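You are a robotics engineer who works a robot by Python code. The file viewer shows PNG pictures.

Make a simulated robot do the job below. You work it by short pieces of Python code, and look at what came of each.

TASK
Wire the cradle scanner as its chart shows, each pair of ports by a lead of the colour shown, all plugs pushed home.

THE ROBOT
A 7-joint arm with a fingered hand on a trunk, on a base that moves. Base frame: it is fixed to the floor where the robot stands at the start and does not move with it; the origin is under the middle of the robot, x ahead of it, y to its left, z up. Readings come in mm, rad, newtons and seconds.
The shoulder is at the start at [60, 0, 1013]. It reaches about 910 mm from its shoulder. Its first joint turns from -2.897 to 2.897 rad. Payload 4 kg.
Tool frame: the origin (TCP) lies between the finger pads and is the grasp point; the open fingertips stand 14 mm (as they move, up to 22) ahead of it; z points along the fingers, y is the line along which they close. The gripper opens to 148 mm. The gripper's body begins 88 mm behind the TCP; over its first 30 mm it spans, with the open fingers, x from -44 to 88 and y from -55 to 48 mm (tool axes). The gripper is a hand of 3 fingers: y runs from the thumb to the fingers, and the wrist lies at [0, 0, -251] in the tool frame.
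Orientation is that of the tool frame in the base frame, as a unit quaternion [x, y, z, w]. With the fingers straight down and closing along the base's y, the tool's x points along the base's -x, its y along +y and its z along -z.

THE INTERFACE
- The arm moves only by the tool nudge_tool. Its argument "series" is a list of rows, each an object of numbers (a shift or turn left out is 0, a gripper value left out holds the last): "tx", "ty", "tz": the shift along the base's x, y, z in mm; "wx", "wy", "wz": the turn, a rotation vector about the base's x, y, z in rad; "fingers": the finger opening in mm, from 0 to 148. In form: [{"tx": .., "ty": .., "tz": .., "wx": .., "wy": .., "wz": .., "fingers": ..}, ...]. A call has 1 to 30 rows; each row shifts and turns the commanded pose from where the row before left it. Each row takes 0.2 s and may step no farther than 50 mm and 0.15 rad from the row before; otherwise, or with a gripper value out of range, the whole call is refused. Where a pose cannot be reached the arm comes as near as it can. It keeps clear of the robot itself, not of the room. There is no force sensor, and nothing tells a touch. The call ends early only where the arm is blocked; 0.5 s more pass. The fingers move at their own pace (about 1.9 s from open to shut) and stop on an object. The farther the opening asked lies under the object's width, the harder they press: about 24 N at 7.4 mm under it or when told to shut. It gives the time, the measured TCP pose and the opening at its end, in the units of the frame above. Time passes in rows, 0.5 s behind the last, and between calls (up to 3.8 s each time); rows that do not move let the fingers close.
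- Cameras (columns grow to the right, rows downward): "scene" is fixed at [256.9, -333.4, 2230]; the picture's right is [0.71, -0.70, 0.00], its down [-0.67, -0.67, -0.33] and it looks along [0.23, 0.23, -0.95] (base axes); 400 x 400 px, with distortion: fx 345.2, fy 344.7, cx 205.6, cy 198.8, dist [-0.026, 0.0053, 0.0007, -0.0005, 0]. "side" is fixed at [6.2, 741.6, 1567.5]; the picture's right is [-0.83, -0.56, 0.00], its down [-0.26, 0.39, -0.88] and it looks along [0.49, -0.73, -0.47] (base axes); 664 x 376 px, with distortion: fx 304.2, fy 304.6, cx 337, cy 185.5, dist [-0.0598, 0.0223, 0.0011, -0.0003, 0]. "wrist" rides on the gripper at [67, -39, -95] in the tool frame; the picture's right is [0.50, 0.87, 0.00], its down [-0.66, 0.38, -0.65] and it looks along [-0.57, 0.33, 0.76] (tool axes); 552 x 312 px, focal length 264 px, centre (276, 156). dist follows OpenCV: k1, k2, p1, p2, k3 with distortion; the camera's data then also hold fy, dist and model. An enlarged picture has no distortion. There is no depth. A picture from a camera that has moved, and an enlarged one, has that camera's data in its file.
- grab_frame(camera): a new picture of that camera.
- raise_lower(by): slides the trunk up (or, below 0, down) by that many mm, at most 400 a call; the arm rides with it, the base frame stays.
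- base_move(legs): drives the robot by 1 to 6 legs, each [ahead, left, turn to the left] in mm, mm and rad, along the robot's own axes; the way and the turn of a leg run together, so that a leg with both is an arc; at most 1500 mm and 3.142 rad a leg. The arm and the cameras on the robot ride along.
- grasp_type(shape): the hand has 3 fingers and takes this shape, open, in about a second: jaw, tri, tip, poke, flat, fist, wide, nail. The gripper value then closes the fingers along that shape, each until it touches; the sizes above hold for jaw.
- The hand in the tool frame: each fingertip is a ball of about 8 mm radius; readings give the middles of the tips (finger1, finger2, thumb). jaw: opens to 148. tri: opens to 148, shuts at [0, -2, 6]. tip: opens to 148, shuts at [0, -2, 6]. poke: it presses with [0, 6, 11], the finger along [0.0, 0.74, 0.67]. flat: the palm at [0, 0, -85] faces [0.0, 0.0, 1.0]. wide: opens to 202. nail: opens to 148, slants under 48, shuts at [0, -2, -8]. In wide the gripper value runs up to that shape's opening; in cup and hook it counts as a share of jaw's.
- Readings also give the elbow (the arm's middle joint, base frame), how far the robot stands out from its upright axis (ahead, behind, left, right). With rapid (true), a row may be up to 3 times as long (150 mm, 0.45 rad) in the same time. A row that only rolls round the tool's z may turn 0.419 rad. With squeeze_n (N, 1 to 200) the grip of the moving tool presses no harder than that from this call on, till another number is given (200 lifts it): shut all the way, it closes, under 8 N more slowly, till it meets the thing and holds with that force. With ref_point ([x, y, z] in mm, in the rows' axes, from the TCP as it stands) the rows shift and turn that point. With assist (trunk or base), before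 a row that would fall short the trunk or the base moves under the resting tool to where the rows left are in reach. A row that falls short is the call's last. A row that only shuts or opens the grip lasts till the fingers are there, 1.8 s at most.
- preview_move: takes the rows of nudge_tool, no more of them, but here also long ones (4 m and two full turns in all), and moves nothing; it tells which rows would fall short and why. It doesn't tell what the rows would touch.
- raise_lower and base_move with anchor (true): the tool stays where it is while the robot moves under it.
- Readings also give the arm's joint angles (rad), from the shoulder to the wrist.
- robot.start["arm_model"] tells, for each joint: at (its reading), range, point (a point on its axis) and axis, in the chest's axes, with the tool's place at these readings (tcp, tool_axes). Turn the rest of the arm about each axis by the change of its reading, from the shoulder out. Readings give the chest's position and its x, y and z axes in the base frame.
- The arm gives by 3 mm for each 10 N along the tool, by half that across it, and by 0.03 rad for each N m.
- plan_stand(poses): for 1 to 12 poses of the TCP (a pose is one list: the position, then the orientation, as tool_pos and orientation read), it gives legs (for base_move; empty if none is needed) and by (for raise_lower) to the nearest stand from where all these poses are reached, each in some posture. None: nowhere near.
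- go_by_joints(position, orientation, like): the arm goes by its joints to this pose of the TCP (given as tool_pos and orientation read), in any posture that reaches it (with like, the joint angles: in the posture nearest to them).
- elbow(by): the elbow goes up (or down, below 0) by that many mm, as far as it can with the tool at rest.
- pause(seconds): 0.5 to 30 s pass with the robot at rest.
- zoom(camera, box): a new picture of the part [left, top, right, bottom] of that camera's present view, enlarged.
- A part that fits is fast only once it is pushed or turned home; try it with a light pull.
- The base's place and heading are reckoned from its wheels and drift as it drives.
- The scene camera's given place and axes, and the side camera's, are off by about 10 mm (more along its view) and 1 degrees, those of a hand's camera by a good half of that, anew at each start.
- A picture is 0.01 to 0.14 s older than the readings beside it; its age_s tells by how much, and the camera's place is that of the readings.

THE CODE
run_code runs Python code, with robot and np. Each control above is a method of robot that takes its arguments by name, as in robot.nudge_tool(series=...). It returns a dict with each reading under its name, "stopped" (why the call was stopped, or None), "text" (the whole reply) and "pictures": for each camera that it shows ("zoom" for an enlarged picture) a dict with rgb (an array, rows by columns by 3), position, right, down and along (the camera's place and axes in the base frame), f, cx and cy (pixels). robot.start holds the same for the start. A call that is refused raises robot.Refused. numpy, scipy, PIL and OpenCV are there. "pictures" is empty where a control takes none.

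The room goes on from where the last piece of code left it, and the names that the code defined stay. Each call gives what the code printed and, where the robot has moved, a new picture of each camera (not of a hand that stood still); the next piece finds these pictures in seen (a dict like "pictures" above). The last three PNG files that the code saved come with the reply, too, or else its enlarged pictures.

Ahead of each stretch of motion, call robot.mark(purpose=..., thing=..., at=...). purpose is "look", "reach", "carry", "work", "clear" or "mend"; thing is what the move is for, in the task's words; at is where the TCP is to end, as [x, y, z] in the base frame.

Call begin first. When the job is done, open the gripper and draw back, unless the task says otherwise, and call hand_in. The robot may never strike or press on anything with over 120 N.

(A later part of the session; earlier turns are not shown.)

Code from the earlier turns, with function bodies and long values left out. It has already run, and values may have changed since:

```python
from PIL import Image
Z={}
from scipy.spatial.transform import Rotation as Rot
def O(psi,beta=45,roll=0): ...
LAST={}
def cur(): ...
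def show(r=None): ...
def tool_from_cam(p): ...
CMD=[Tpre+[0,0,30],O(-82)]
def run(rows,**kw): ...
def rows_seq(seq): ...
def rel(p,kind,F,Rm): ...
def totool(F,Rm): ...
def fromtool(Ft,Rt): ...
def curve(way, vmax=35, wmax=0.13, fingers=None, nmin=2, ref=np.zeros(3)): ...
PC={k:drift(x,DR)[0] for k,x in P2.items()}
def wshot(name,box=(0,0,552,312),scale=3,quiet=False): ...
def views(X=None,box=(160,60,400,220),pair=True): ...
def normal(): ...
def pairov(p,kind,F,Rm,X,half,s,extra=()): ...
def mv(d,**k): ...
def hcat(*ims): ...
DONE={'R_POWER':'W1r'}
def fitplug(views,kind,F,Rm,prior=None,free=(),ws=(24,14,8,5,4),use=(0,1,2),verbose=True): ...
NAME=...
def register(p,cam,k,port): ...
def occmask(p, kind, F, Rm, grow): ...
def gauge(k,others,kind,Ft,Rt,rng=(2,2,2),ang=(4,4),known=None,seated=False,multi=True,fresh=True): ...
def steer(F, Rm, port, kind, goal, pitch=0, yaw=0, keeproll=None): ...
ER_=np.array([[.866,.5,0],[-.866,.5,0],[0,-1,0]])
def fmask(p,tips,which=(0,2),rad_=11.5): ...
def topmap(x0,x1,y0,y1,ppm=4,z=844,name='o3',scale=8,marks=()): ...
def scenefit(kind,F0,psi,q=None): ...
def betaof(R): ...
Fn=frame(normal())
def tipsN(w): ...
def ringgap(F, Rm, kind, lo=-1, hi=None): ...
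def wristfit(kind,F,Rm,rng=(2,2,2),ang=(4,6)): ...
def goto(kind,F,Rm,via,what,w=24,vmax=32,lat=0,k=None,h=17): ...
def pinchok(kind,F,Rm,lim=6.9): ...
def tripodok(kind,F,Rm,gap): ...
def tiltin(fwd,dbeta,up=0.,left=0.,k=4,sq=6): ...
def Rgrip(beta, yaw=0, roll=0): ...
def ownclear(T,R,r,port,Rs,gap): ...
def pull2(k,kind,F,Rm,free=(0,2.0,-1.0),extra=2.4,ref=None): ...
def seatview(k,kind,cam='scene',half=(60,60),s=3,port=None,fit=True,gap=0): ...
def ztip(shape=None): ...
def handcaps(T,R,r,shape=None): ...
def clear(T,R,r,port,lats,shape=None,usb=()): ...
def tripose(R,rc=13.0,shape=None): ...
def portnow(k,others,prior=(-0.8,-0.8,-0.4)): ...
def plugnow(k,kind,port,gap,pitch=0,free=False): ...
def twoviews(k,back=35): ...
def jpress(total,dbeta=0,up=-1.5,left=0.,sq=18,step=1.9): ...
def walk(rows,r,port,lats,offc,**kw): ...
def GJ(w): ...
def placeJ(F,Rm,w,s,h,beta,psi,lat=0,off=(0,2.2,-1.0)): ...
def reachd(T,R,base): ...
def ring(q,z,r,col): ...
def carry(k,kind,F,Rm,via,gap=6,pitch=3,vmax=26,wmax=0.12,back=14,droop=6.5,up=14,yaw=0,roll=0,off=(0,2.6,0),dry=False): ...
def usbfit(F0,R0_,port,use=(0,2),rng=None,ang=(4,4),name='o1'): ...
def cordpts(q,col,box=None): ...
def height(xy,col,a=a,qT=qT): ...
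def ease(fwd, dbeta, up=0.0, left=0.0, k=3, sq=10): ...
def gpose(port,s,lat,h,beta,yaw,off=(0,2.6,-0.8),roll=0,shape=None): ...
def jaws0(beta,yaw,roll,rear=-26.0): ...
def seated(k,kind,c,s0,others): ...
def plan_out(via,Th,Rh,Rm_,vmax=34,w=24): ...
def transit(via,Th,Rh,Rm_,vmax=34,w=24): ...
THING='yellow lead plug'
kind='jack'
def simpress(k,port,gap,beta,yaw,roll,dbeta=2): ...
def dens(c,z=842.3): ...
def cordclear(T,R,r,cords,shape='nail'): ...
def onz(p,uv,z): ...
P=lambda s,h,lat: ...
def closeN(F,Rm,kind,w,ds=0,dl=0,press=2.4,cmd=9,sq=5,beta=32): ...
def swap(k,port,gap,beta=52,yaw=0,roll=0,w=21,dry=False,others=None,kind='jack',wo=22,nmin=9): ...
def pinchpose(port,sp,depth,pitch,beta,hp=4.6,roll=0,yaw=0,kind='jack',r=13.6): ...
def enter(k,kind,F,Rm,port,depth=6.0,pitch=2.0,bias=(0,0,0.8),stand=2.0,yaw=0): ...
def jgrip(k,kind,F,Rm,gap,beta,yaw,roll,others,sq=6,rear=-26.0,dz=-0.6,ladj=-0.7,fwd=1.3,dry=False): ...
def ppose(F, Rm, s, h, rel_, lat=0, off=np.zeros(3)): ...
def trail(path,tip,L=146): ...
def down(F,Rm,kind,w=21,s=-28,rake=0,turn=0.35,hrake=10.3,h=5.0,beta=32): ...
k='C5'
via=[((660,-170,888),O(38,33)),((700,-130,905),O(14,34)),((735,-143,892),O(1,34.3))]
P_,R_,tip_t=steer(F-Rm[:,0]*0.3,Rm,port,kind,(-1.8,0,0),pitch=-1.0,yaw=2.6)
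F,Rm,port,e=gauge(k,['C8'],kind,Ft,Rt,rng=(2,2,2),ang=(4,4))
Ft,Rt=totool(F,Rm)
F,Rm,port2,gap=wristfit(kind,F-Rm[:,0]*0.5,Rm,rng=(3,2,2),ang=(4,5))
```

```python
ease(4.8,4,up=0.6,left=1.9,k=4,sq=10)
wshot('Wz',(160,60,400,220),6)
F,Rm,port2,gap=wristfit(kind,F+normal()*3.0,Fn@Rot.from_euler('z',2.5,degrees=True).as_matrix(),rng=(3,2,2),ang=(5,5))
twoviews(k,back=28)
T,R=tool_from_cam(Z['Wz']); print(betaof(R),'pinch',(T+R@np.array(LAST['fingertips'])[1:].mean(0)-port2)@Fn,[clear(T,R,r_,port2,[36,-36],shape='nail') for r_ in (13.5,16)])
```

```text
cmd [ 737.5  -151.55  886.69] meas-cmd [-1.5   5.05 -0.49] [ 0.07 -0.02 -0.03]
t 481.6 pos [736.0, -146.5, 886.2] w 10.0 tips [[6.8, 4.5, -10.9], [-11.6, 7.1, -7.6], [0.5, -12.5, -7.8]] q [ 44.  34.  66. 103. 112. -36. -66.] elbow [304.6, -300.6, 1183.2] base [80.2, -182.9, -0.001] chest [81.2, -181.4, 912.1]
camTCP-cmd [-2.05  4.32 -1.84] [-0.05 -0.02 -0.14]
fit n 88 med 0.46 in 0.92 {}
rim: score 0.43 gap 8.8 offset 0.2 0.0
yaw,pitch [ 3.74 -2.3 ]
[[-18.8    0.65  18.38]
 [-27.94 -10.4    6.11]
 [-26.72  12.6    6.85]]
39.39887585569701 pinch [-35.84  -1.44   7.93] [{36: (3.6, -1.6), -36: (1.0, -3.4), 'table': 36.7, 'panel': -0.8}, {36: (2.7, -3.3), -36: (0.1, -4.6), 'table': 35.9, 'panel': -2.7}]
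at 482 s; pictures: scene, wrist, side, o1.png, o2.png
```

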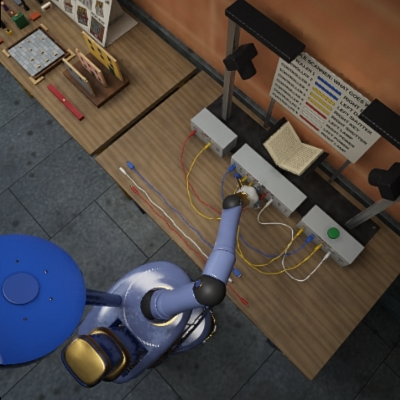

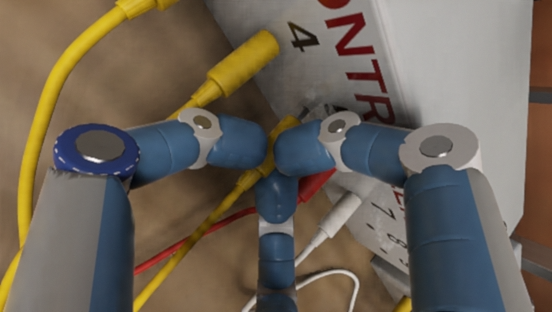

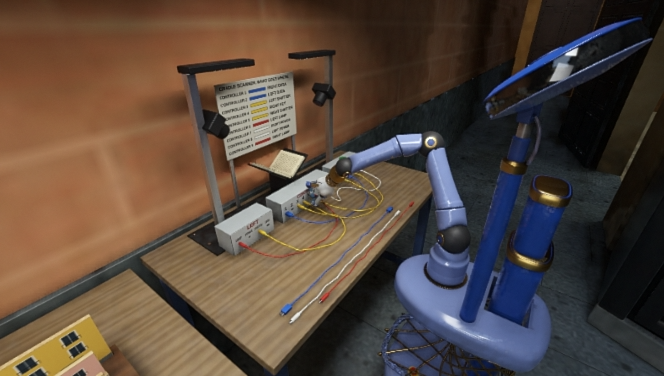

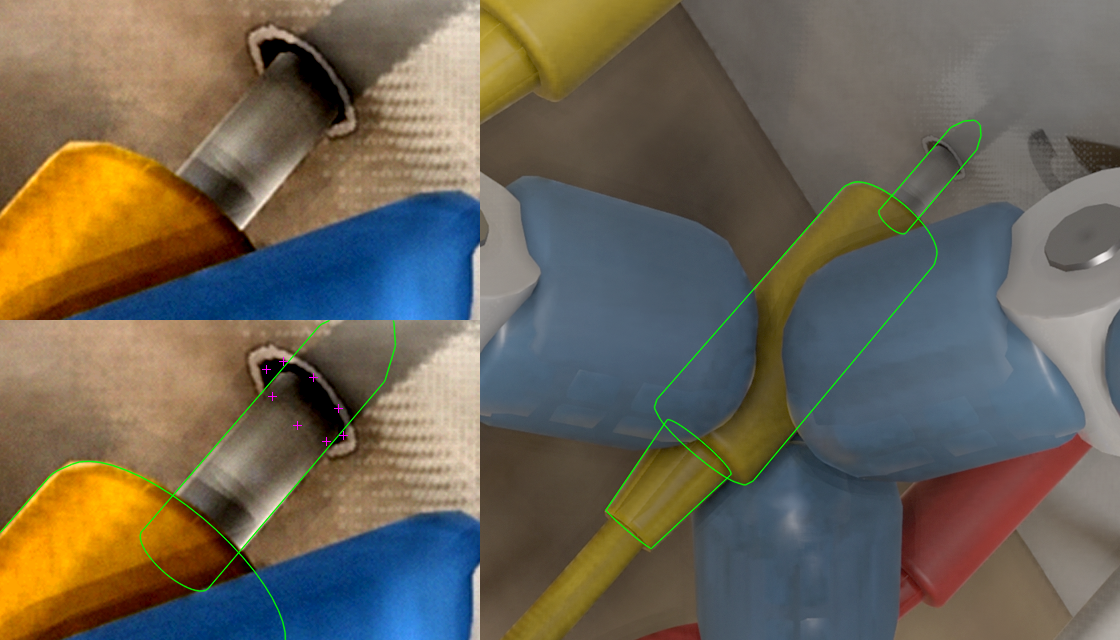

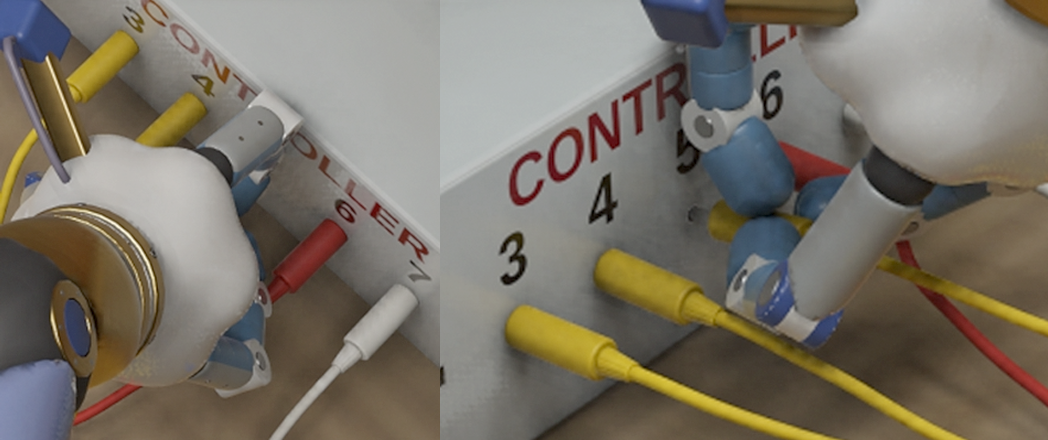

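```python
ease(2.3,2,up=-2.6,left=1.2,k=3,sq=10)
wshot('Wz',(160,60,400,220),6)
F,Rm,port2,gap=wristfit(kind,F+normal()*0.7,Fn@Rot.from_euler('zy',[2,-1.5],degrees=True).as_matrix(),rng=(2,2,2),ang=(4,4))
twoviews(k,back=28)
T,R=tool_from_cam(Z['Wz']); print(betaof(R),'pinch',(T+R@np.array(LAST['fingertips'])[1:].mean(0)-port2)@Fn,[clear(T,R,r_,port2,[36,-36],shape='nail') for r_ in (13.5,16)])
```

```text
cmd [ 739.73 -150.39  884.42] meas-cmd [-2.53  3.79 -1.22] [-0.01 -0.07 -0.09]
t 482.6 pos [737.2, -146.6, 883.2] w 10.0 tips [[8.8, 4.7, -8.9], [-13.3, 6.5, -8.1], [0.5, -12.5, -7.8]] q [ 44.  32.  64. 105. 109. -33. -62.] elbow [304.3, -293.0, 1185.2] base [80.2, -182.9, -0.001] chest [80.7, -182.0, 910.8]
camTCP-cmd [-2.89  4.57 -0.31] [-0.07  0.11 -0.13]
fit n 87 med 0.41 in 0.91 {}
rim: score 0.50 gap 8.6 offset 0.0 0.0
yaw,pitch [2.24 0.78]
[[-14.5    1.32  18.8 ]
 [-27.99 -11.1    6.3 ]
 [-25.68  12.23   7.75]]
41.27347540746349 pinch [-35.52  -0.82   6.54] [{36: (1.7, -3.4), -36: (-0.2, -4.4), 'table': 35.1, 'panel': -0.8}, {36: (0.9, -5.1), -36: (-1.0, -6.0), 'table': 34.3, 'panel': -2.7}]
at 483 s; pictures: scene, wrist, side, o1.png, o2.png
```

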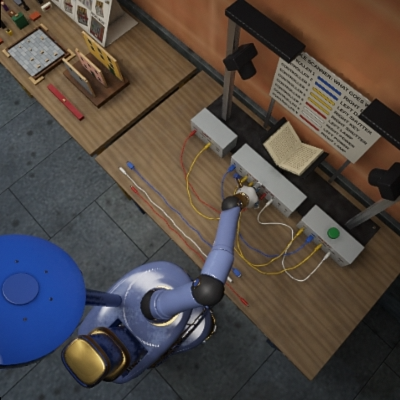

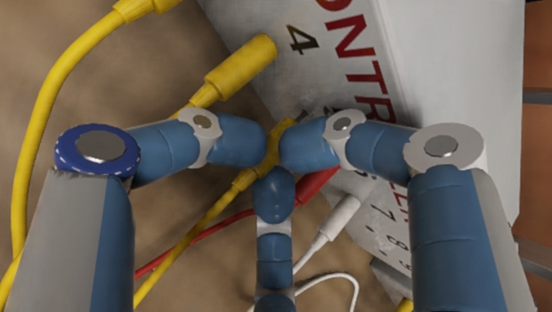

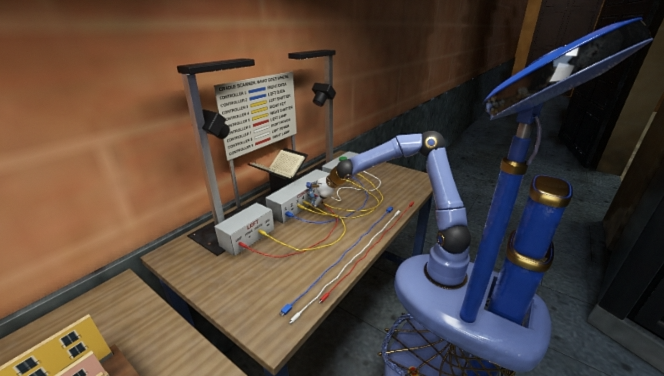

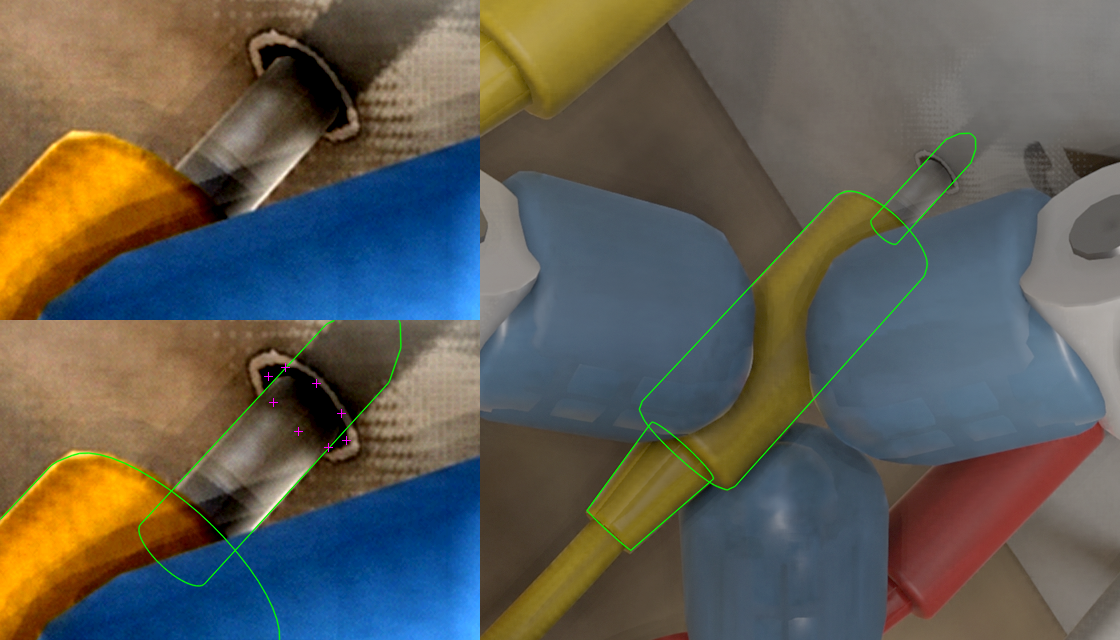

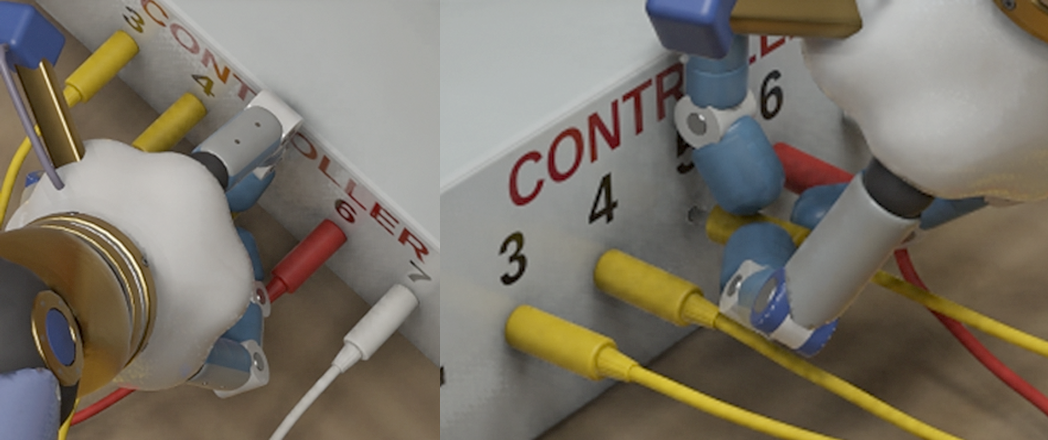

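```python
beta,yaw,roll=51,0,0; others=['C8']
F,Rm,port=swap(k,PC[k]+np.array([-1.8,-1.5,0]),gap,beta=beta,yaw=yaw,roll=roll,others=others,kind=kind,wo=17,w=20,nmin=10)
def hang(k,kind,port,gap,pitch=6,F=None,Rm=None):
    views(X=PC[k]-normal()*20,pair=False); p=Z['Wz']; m=fmask(p,LAST['fingertips'])
    if F is None: F,Rm=plugnow(k,kind,port,gap,pitch=pitch)
    g_,pt=ringgap(F,Rm,kind); print('ring',g_,pt-PC[k])
    hD=register(Z['hD'],'side',k,pt); hS=register(Z['hS'],'scene',k,pt)
    vs=[(p,m,1)]+[(q_,occmask(q_,kind,F,Rm,0.5),0.5) for q_ in(hD,hS)]
    F2,R2=fitplug(vs,kind,F,Rm,prior=lambda F_,R_: ((F_+R_[:,0]*g_-pt)@Fn)[1:]*1.0,ws=(10,7,5,4),use=(0,2))
    print('face',(F2-pt)@Fn,'yaw,pitch',np.degrees(R2[:,0]@Fn)[1:],'grip pt',(F2-R2[:,0]*24-pt)@Fn); print(rel(p,kind,F2,R2))
    Image.fromarray(hcat(*[pairov(q_,kind,F2,R2,F2-normal()*10,hf,s_,[[pt]]) for q_,hf,s_ in((hD,(70,45),4),(hS,(60,60),3))])).save('o2.png')
    return F2,R2,pt,g_
F2,R2,pt,gap=hang(k,kind,port,gap,F=F,Rm=Rm)
```

```text
5 11 [[61.0, 16.0, 76.0, 116.0, 116.0, -24.0, -59.0], [45.0, 20.0, 59.0, 117.0, 86.0, -21.0, -31.0]] max step 4.8
cmd [ 685.42 -149.69  937.42] meas-cmd [ 0.18  5.09 -2.22] [-0.11  0.04  0.04]
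cmd [ 711.9  -150.11  903.62] meas-cmd [-0.8   4.91 -1.22] [ 0.11  0.02 -0.03]
t 488.3 pos [711.1, -145.2, 902.4] w 23.6 tips [[12.3, 7.0, 3.4], [-11.6, 6.9, 3.5], [-0.6, -18.2, 4.8]] q [ 45.  20.  59. 117.  86. -21. -31.] elbow [256.9, -253.4, 1218.7] base [80.3, -182.9, -0.001] chest [81.1, -181.0, 911.5]
camTCP-cmd [ 0.03  6.36 -1.17] [ 0.06  0.08 -0.03]
   C8 q 1.0 grow 0.05 on z [-1.69  0.17  0.  ] 
shift [-1.38 -0.44 -0.37]
fit n 102 med 0.26 in 1.0 {}
face [-8.67  0.25 -2.01] yaw,pitch [1.39 6.88]
[[-25.64   3.24  36.8 ]
 [-40.78  -8.27  22.33]
 [-41.37  18.98  19.24]]
camTCP-cmd [ 0.03  6.36 -1.17] [ 0.06  0.08 -0.03]
rim: score 0.53 gap 8.9 offset 0.0 0.4
ring 8.899999999999999 [-1.21  0.03 -0.91]
fit n 157 med 0.06 in 0.98 {}
face [-9.13 -0.11 -1.28] yaw,pitch [0.6  5.65] grip pt [-33.02  -0.36  -3.65]
[[-26.19   2.72  36.03]
 [-40.85  -8.98  21.22]
 [-41.75  18.26  18.16]]
at 488 s; pictures: scene, wrist, side, o1.png, o2.png
```

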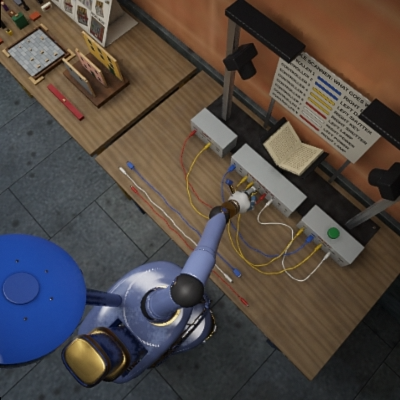

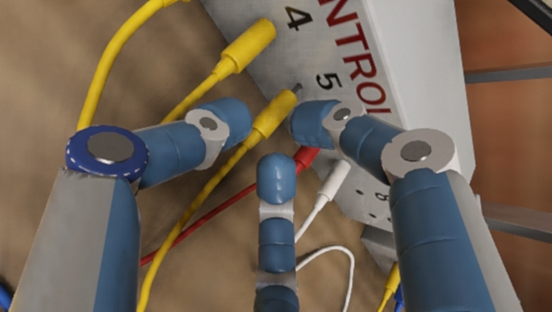

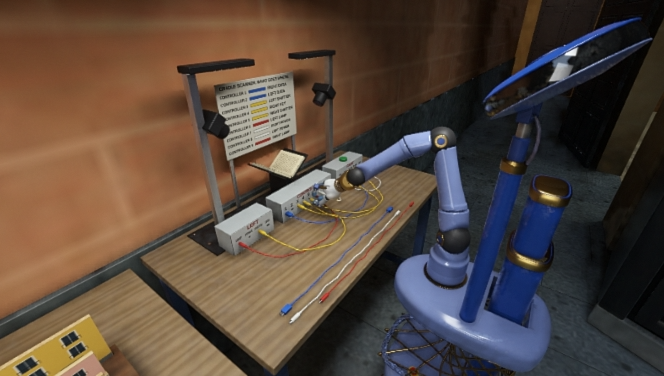

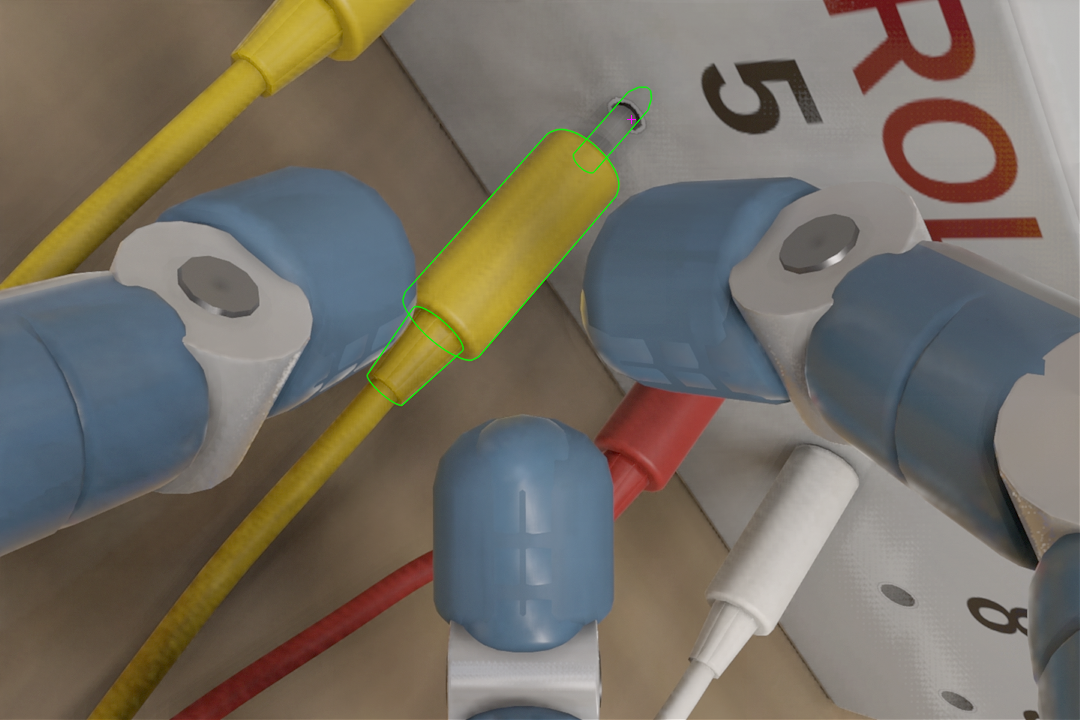

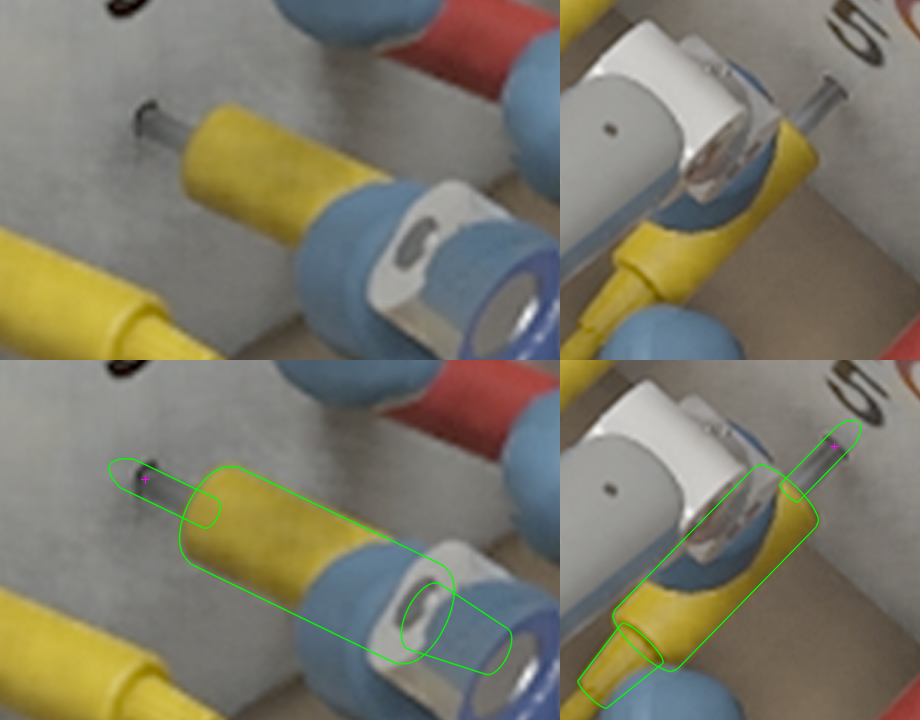

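```python
T,R=tool_from_cam(Z['Wz']); off=T-CMD[0]; off=(off+cur()[0]-CMD[0])/2*0+off
rel_=45.5; s0=jaws0(rel_,0,0,-26.6)
way=[ppose(F2,R2,s0-4,8,rel_,off=off),ppose(F2,R2,s0,0.3,rel_,off=off)]
rows=curve(way,vmax=9,wmax=0.1); walk(rows,17.9,pt,[36,-36],off,shape='jaw')
robot.mark(purpose='reach',thing=THING+' in '+NAME[k],at=way[-1][0].tolist())
run(rows); show(); wshot('Wz',(160,60,400,220),6)
F,Rm=plugnow(k,kind,pt,gap,pitch=6); twoviews(k,back=28)
```

```text
{36: (12.0, 6.3), -36: (13.4, 7.5), 'table': 40.3, 'panel': 23.4}
{36: (7.8, 1.1), -36: (7.1, 0.6), 'table': 33.8, 'panel': 18.2}
{36: (4.9, -3.6), -36: (3.8, -4.5), 'table': 27.0, 'panel': 13.5}
{36: (4.0, -6.2), -36: (3.0, -7.3), 'table': 23.4, 'panel': 11.2}
cmd [ 726.75 -152.96  883.65] meas-cmd [-1.45  3.96 -1.05] [ 0.11  0.23 -0.11]
t 489.4 pos [725.3, -149.0, 882.6] w 19.8 tips [[14.5, 8.7, 6.2], [-15.1, 9.7, 5.5], [0.3, -17.4, 5.8]] q [ 42.  25.  57. 116.  78. -23. -26.] elbow [279.0, -267.2, 1205.5] base [80.3, -182.9, -0.001] chest [81.1, -181.0, 911.6]
camTCP-cmd [-0.8   5.26 -0.9 ] [ 0.14  0.36 -0.02]
fit n 120 med 0.43 in 0.98 {}
face [-8.91 -0.98 -1.25] yaw,pitch [0.14 5.04]
[[-10.57  -0.65  14.87]
 [-28.49 -16.39  -2.7 ]
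 [-28.66  14.78  -2.96]]
at 489 s; pictures: scene, wrist, side, o1.png, o2.png
```

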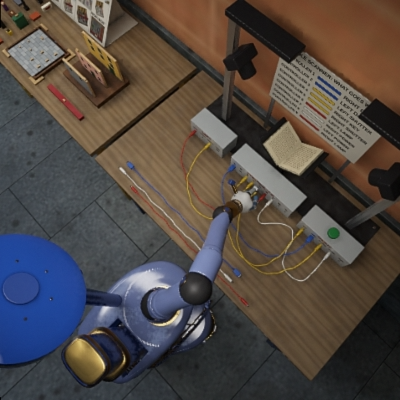

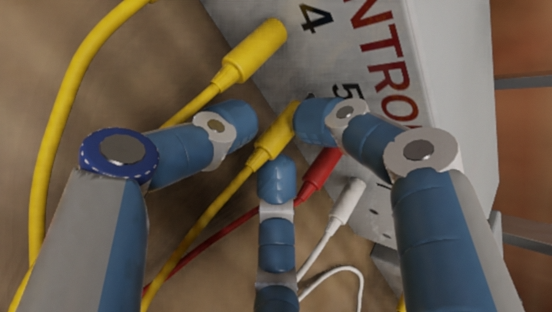

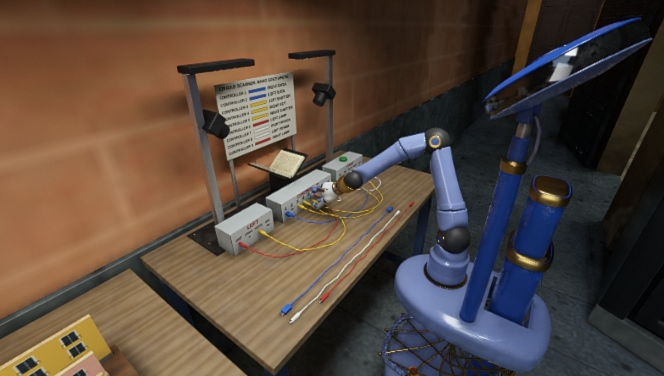

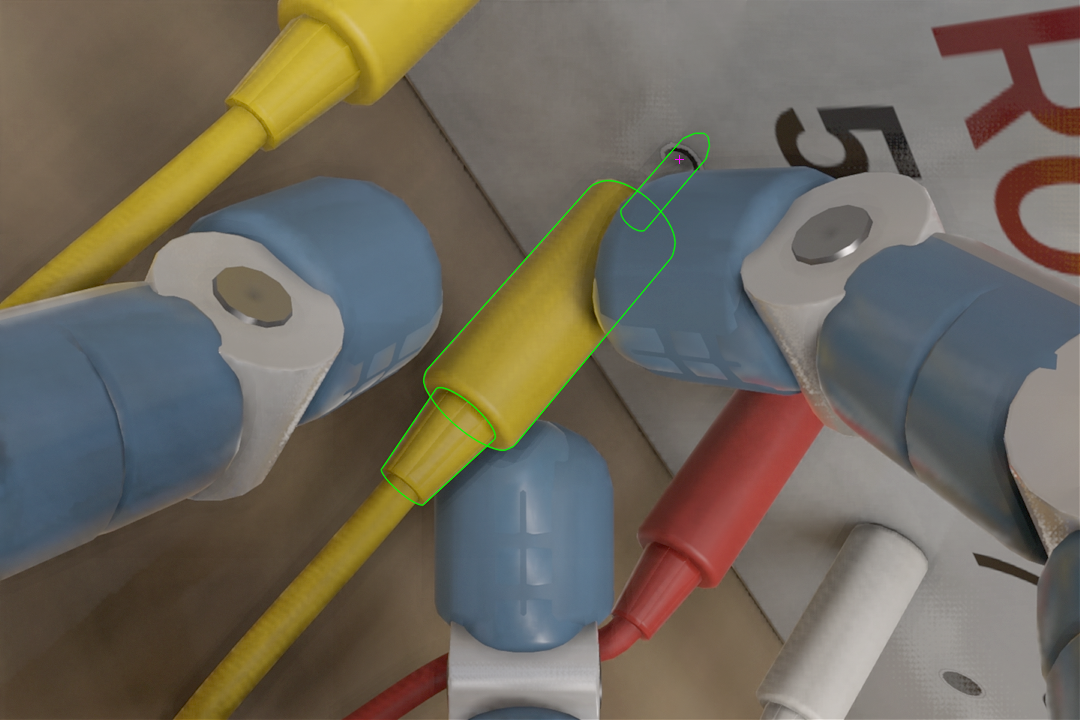

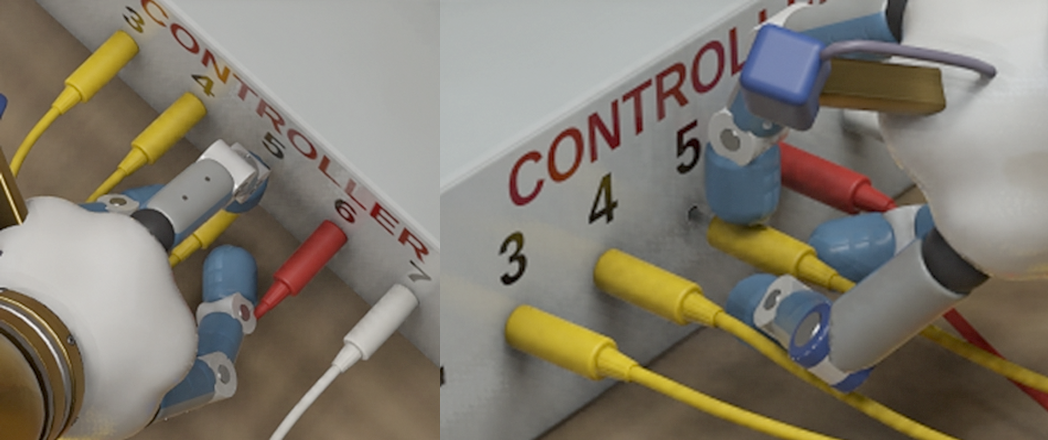

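```python
def levelup(F,Rm,gap,fwd=1.3,frac=1.0,keep=0.0,sq=6,adj=(0,0,0)):
    # close, then swing plug and hand about the hole's mouth till the plug is square to the panel
    T,R=tool_from_cam(Z['Wz']); off=T-CMD[0]; pv=F+Rm[:,0]*gap-off; ax=np.cross(Rm[:,0],normal())*frac
    G=np.array(LAST['fingertips'])[1:].mean(0); P0=CMD[0]+CMD[1]@G; seq=[]
    for f in (0.5,1.0):
        D=Rot.from_rotvec(ax*f).as_matrix(); R_=Rot.from_rotvec(ax*f*(1-keep)).as_matrix()@CMD[1]
        seq.append((pv+D@(P0-pv)+(normal()*fwd+Fn@np.array(adj,float))*f-R_@G,R_,None))
    run([dict(fingers=0)]+rows_seq(seq),squeeze_n=sq); show()
robot.mark(purpose='work',thing=THING+': press it home in '+NAME[k],at=(CMD[0]+normal()*13).tolist())
levelup(F,Rm,gap,fwd=1.3,frac=0.8,keep=0.3,adj=(0,0.6,0))
p=wshot('Wz',(160,60,400,220),6); T,R=tool_from_cam(p); beta=betaof(R); c=tripose(Rgrip(beta,0,0))[0]; s0=jaws0(beta,0,0,-27)
F,Rm,port,gap=wristfit(kind,T+R@c-normal()*s0,Fn.copy(),rng=(3,2,2),ang=(5,6)); twoviews(k,back=28)
print(beta,(T+R@np.array(LAST['fingertips'])[1:].mean(0)-port)@Fn)
```

```text
cmd [ 728.22 -152.32  886.22] meas-cmd [-2.22  6.42 -1.32] [-0.08 -0.4   0.15]
t 490.9 pos [726.0, -145.9, 884.9] w 11.7 tips [[12.9, 7.1, 6.2], [-10.5, 6.9, 5.6], [0.8, -12.5, 6.3]] q [ 41.  24.  56. 114.  90. -22. -37.] elbow [276.5, -261.6, 1210.9] base [80.2, -182.9, -0.001] chest [81.9, -181.6, 911.3]
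camTCP-cmd [-2.35  4.94  0.77] [-0.12 -0.35  0.02]
fit n 94 med 0.44 in 0.94 {}
rim: score 0.52 gap 9.6 offset 0.0 0.0
yaw,pitch [-0.88  1.07]
[[-11.56   0.19  13.8 ]
 [-25.44 -11.7   -0.82]
 [-25.43  10.75  -1.26]]
48.67886939967935 [-35.01   0.06  -1.7 ]
at 491 s; pictures: scene, wrist, side, o1.png, o2.png
```

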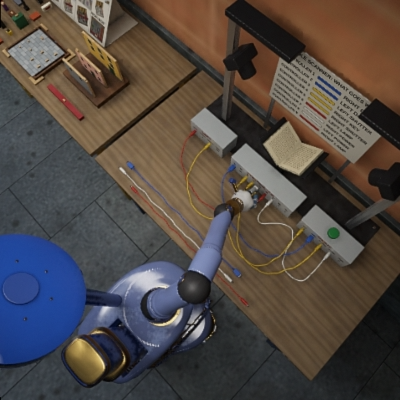

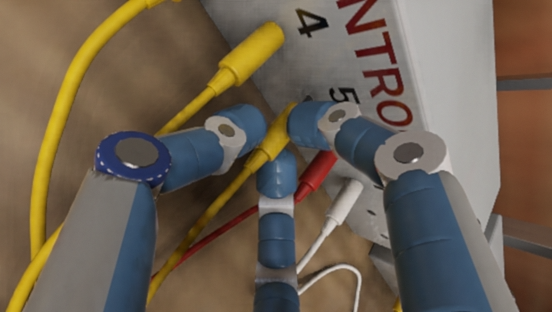

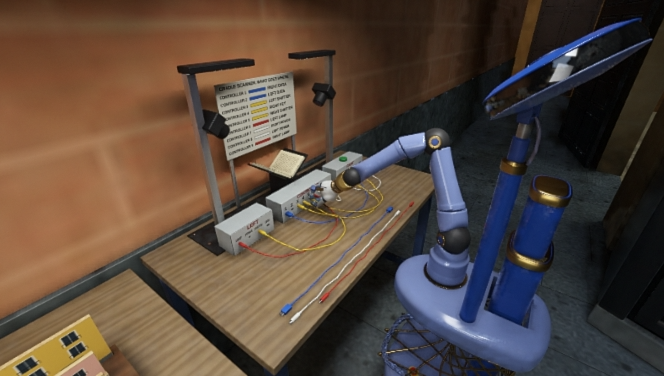

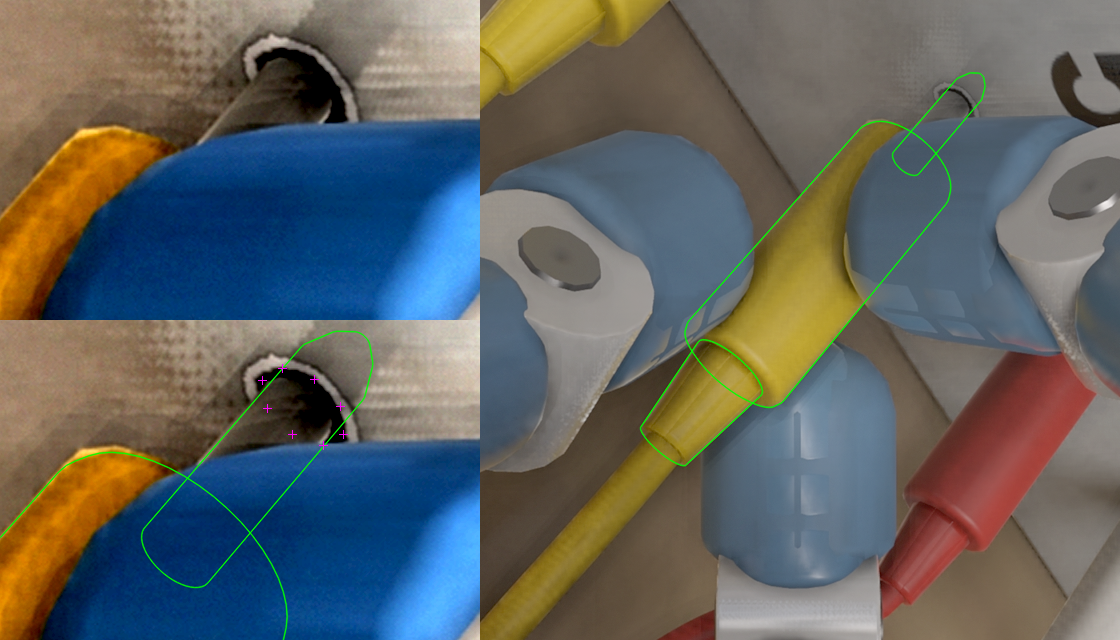

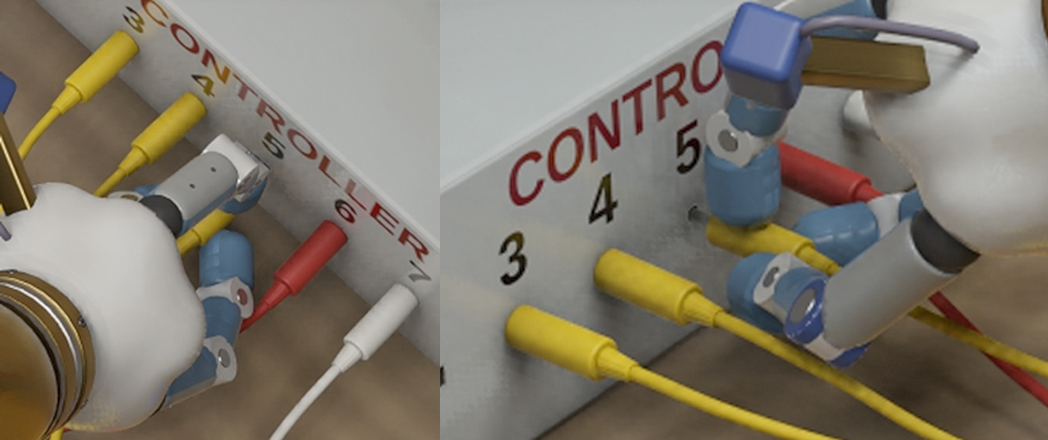

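```python
jpress(9.3+5.7,dbeta=2,up=-1.8,left=0,sq=17,step=2.3)
F,Rm=seated(k,kind,c,s0,['C8'])
twoviews(k,back=28)
```

```text
cmd [ 742.93 -152.55  884.39] meas-cmd [-5.63  5.65  2.01] [-0.   -0.57  0.16]
t 492.9 pos [737.3, -146.9, 886.4] w 12.6 tips [[10.0, 6.4, 3.7], [-10.9, 5.9, 4.8], [0.0, -12.7, 5.1]] q [ 39.  25.  54. 113.  82. -23. -31.] elbow [287.5, -264.1, 1204.9] base [80.2, -182.9, -0.001] chest [81.3, -182.1, 910.2]
camTCP-cmd [-4.98  6.51  2.71] [-0.16 -0.47 -0.04]
fit n 88 med 0.06 in 0.97 {}
   C8 q 1.0 grow 0.06 on z [-1.28  0.2   0.  ] 
shift [-1.11 -0.28 -0.25]
face [ 0.39  0.84 -0.24] yaw,pitch [-0.88 -0.12]
[[-14.42  -0.84  14.21]
 [-24.89 -11.15  -0.7 ]
 [-25.08  10.41  -0.84]]
at 493 s; pictures: scene, wrist, side, o1.png, o3.png, o2.png
```

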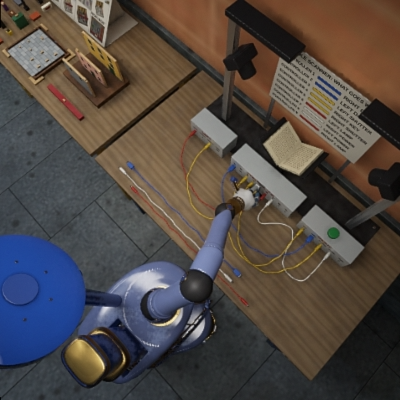

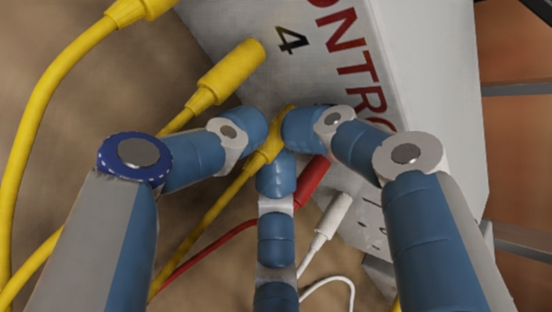

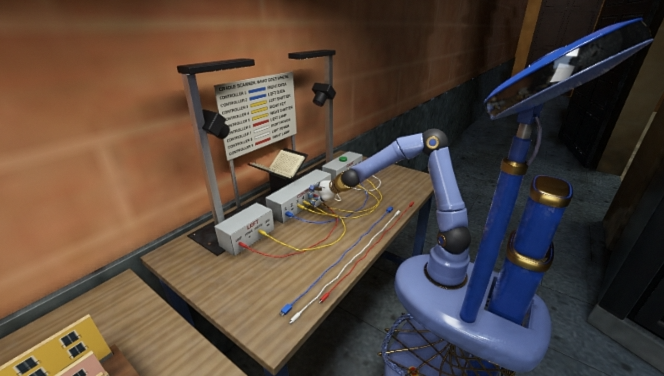

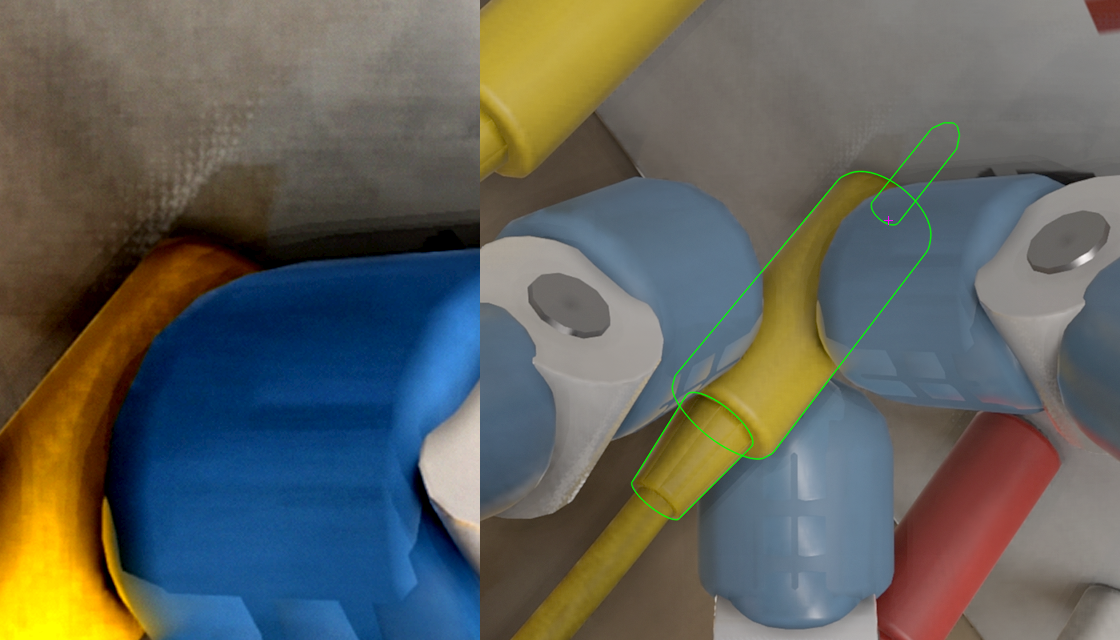

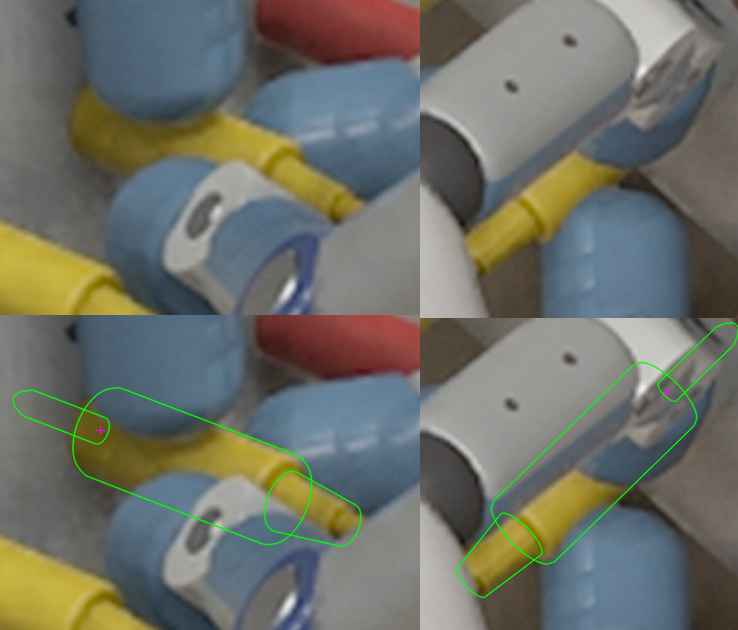

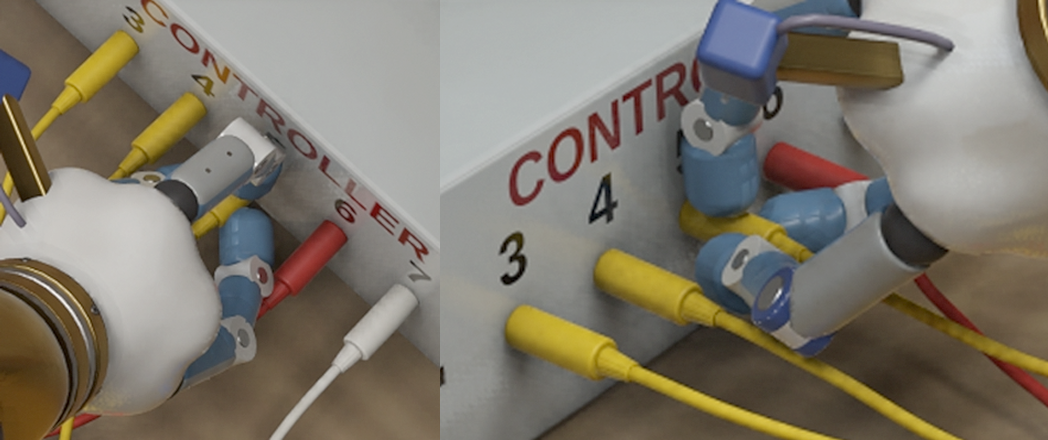

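```python
F,Rm=pull2(k,kind,F,Rm,free=(-0.8,5.3,-0.5),extra=2.8)
Image.fromarray(hcat(seatview(k,kind,'side',half=(60,45),s=3.5,fit=False),seatview(k,kind,'scene',half=(53,53),s=3,fit=False))).save('o1.png')
q=topmap(360,790,-600,420,ppm=1.25)
```

```text
cmd [ 735.54 -151.74  887.25] meas-cmd [ 1.36  3.74 -0.05] [-0.15 -0.4  -0.18]
t 494.1 pos [736.9, -148.0, 887.2] w 12.2 tips [[10.0, 4.3, 4.7], [-10.1, 6.6, 4.9], [0.0, -12.7, 5.1]] q [ 39.  25.  54. 113.  83. -22. -30.] elbow [282.6, -259.8, 1207.0] base [80.5, -182.9, -0.001] chest [82.0, -181.2, 911.4]
camTCP-cmd [1.54 3.93 0.51] [-0.15 -0.57 -0.15]
at 494 s; pictures: scene, wrist, side, o2.png, o1.png, o3.png
```

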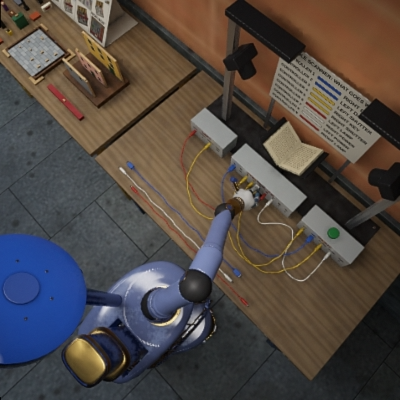

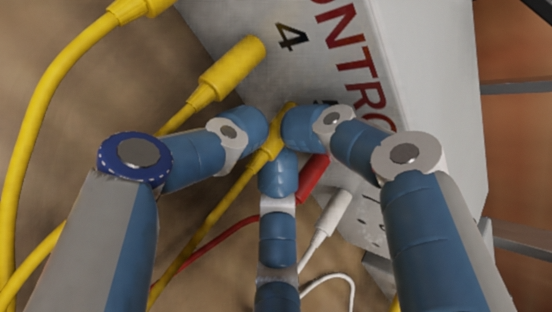

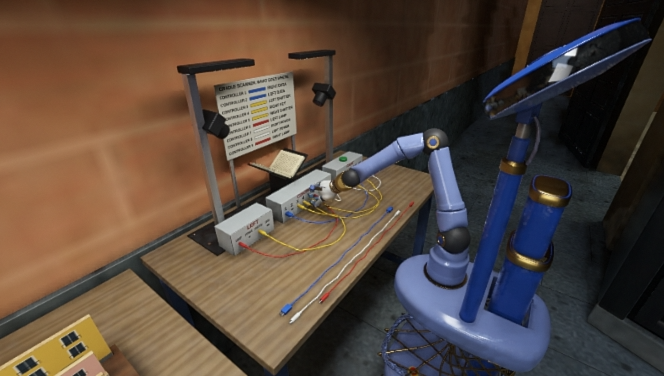

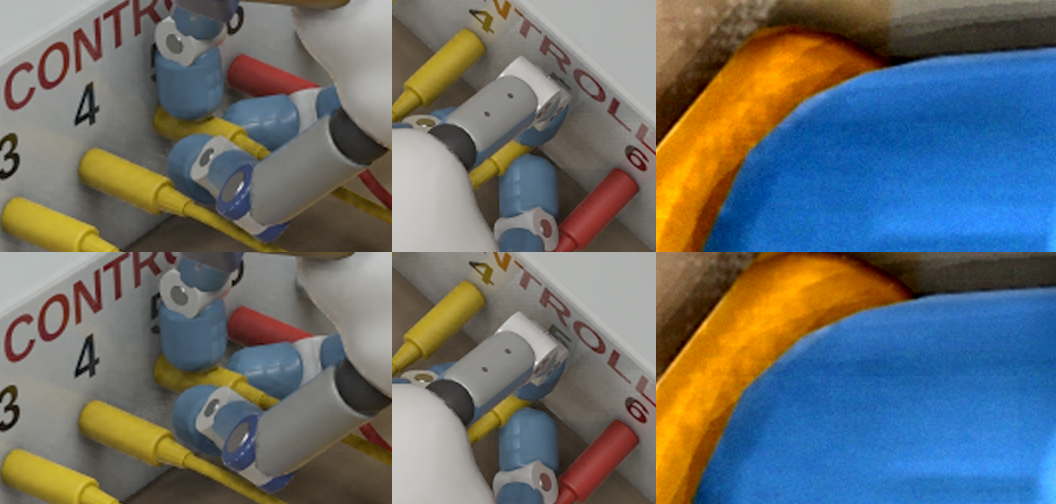

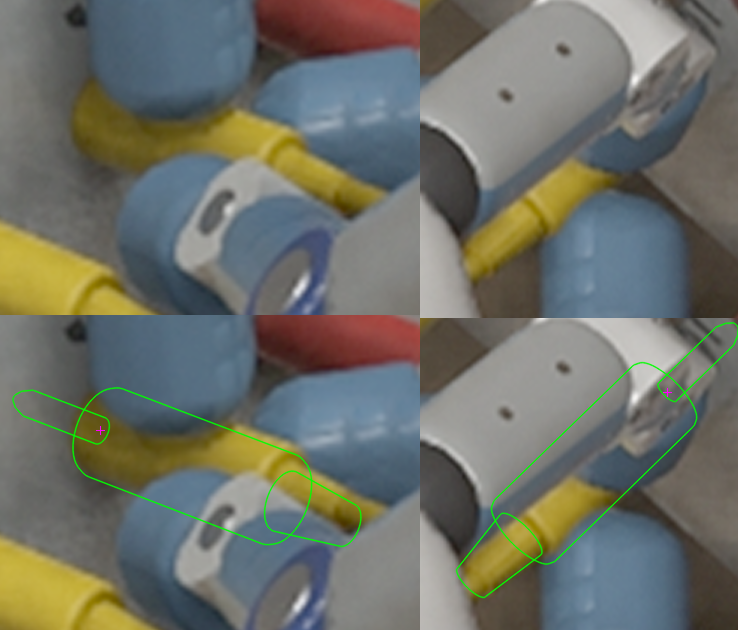

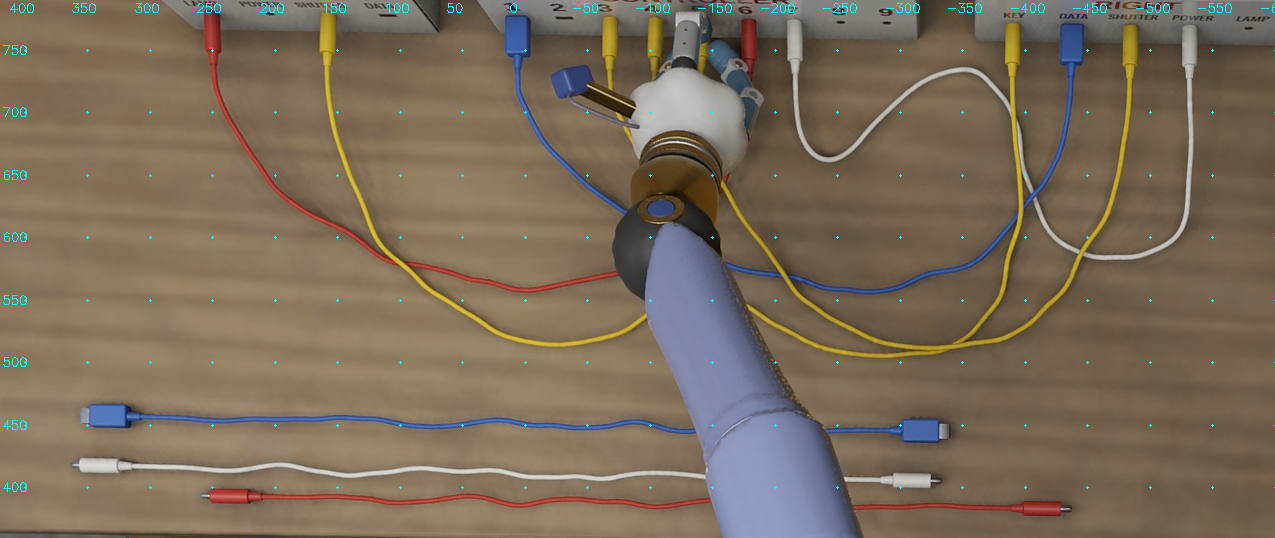

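```python
DONE['C5']='Y3l'
q=topmap(370,530,-420,-240,ppm=5)
Fb,Rb=scenefit('usb',(446,-332),-90)
Image.fromarray(pairov(q,'usb',Fb,Rb,Fb-Rb[:,0]*15,(90,90),2,[])).save('o2.png')
pt=PC['C2']
for b in (38,44,50):
  for s_ in (-25,-27.5,-30):
    for yw in (0,-5):
        R_=Rgrip(b,yw,0); G=pt+Fn@np.array([s_,0,3.0]); r_=18.3
        print(b,s_,yw,clear(G-R_@(ER_[1:].mean(0)*r_+[0,0,6.]),R_,r_,pt,[36,-36],shape='jaw',usb=(36,)))
```

```text
fit n 76 med 0.4 in 1.0 {}
F [ 445.3  -330.78  845.61] psi -90.8
38 -25 0 {36: (-1.7, 2.7), -36: (0.8, 2.7), 'table': 34.9, 'panel': -7.0}
38 -25 -5 {36: (-0.4, 3.5), -36: (-0.6, 2.3), 'table': 34.9, 'panel': -6.9}
38 -27.5 0 {36: (-0.7, 2.6), -36: (1.7, 2.6), 'table': 34.9, 'panel': -4.5}
38 -27.5 -5 {36: (0.3, 3.6), -36: (0.5, 2.0), 'table': 34.9, 'panel': -4.4}
38 -30 0 {36: (0.3, 2.7), -36: (2.5, 2.7), 'table': 34.9, 'panel': -2.0}
38 -30 -5 {36: (1.7, 3.7), -36: (1.5, 1.9), 'table': 34.9, 'panel': -1.9}
44 -25 0 {36: (-1.9, 1.1), -36: (0.6, 1.1), 'table': 34.9, 'panel': -3.8}
44 -25 -5 {36: (-0.6, 2.2), -36: (-1.0, 0.5), 'table': 34.9, 'panel': -3.8}
44 -27.5 0 {36: (-0.8, 1.3), -36: (1.2, 1.3), 'table': 34.9, 'panel': -1.3}
44 -27.5 -5 {36: (0.3, 2.4), -36: (0.0, 0.4), 'table': 34.9, 'panel': -1.3}
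44 -30 0 {36: (0.3, 1.4), -36: (1.8, 1.5), 'table': 34.9, 'panel': 1.2}
44 -30 -5 {36: (1.7, 2.6), -36: (0.5, 0.5), 'table': 34.9, 'panel': 1.2}
50 -25 0 {36: (-2.2, -0.3), -36: (-0.3, -0.3), 'table': 34.9, 'panel': -1.0}
50 -25 -5 {36: (-0.7, 0.9), -36: (-1.8, -1.3), 'table': 34.9, 'panel': -0.9}
50 -27.5 0 {36: (-1.0, -0.2), -36: (0.3, -0.2), 'table': 34.9, 'panel': 1.5}
50 -27.5 -5 {36: (0.2, 1.0), -36: (-1.2, -1.2), 'table': 34.9, 'panel': 1.6}
50 -30 0 {36: (0.2, -0.1), -36: (1.2, -0.1), 'table': 34.9, 'panel': 4.0}
50 -30 -5 {36: (1.7, 1.2), -36: (-0.5, -1.1), 'table': 34.9, 'panel': 4.1}
at 494 s; pictures: o3.png, o2.png
```

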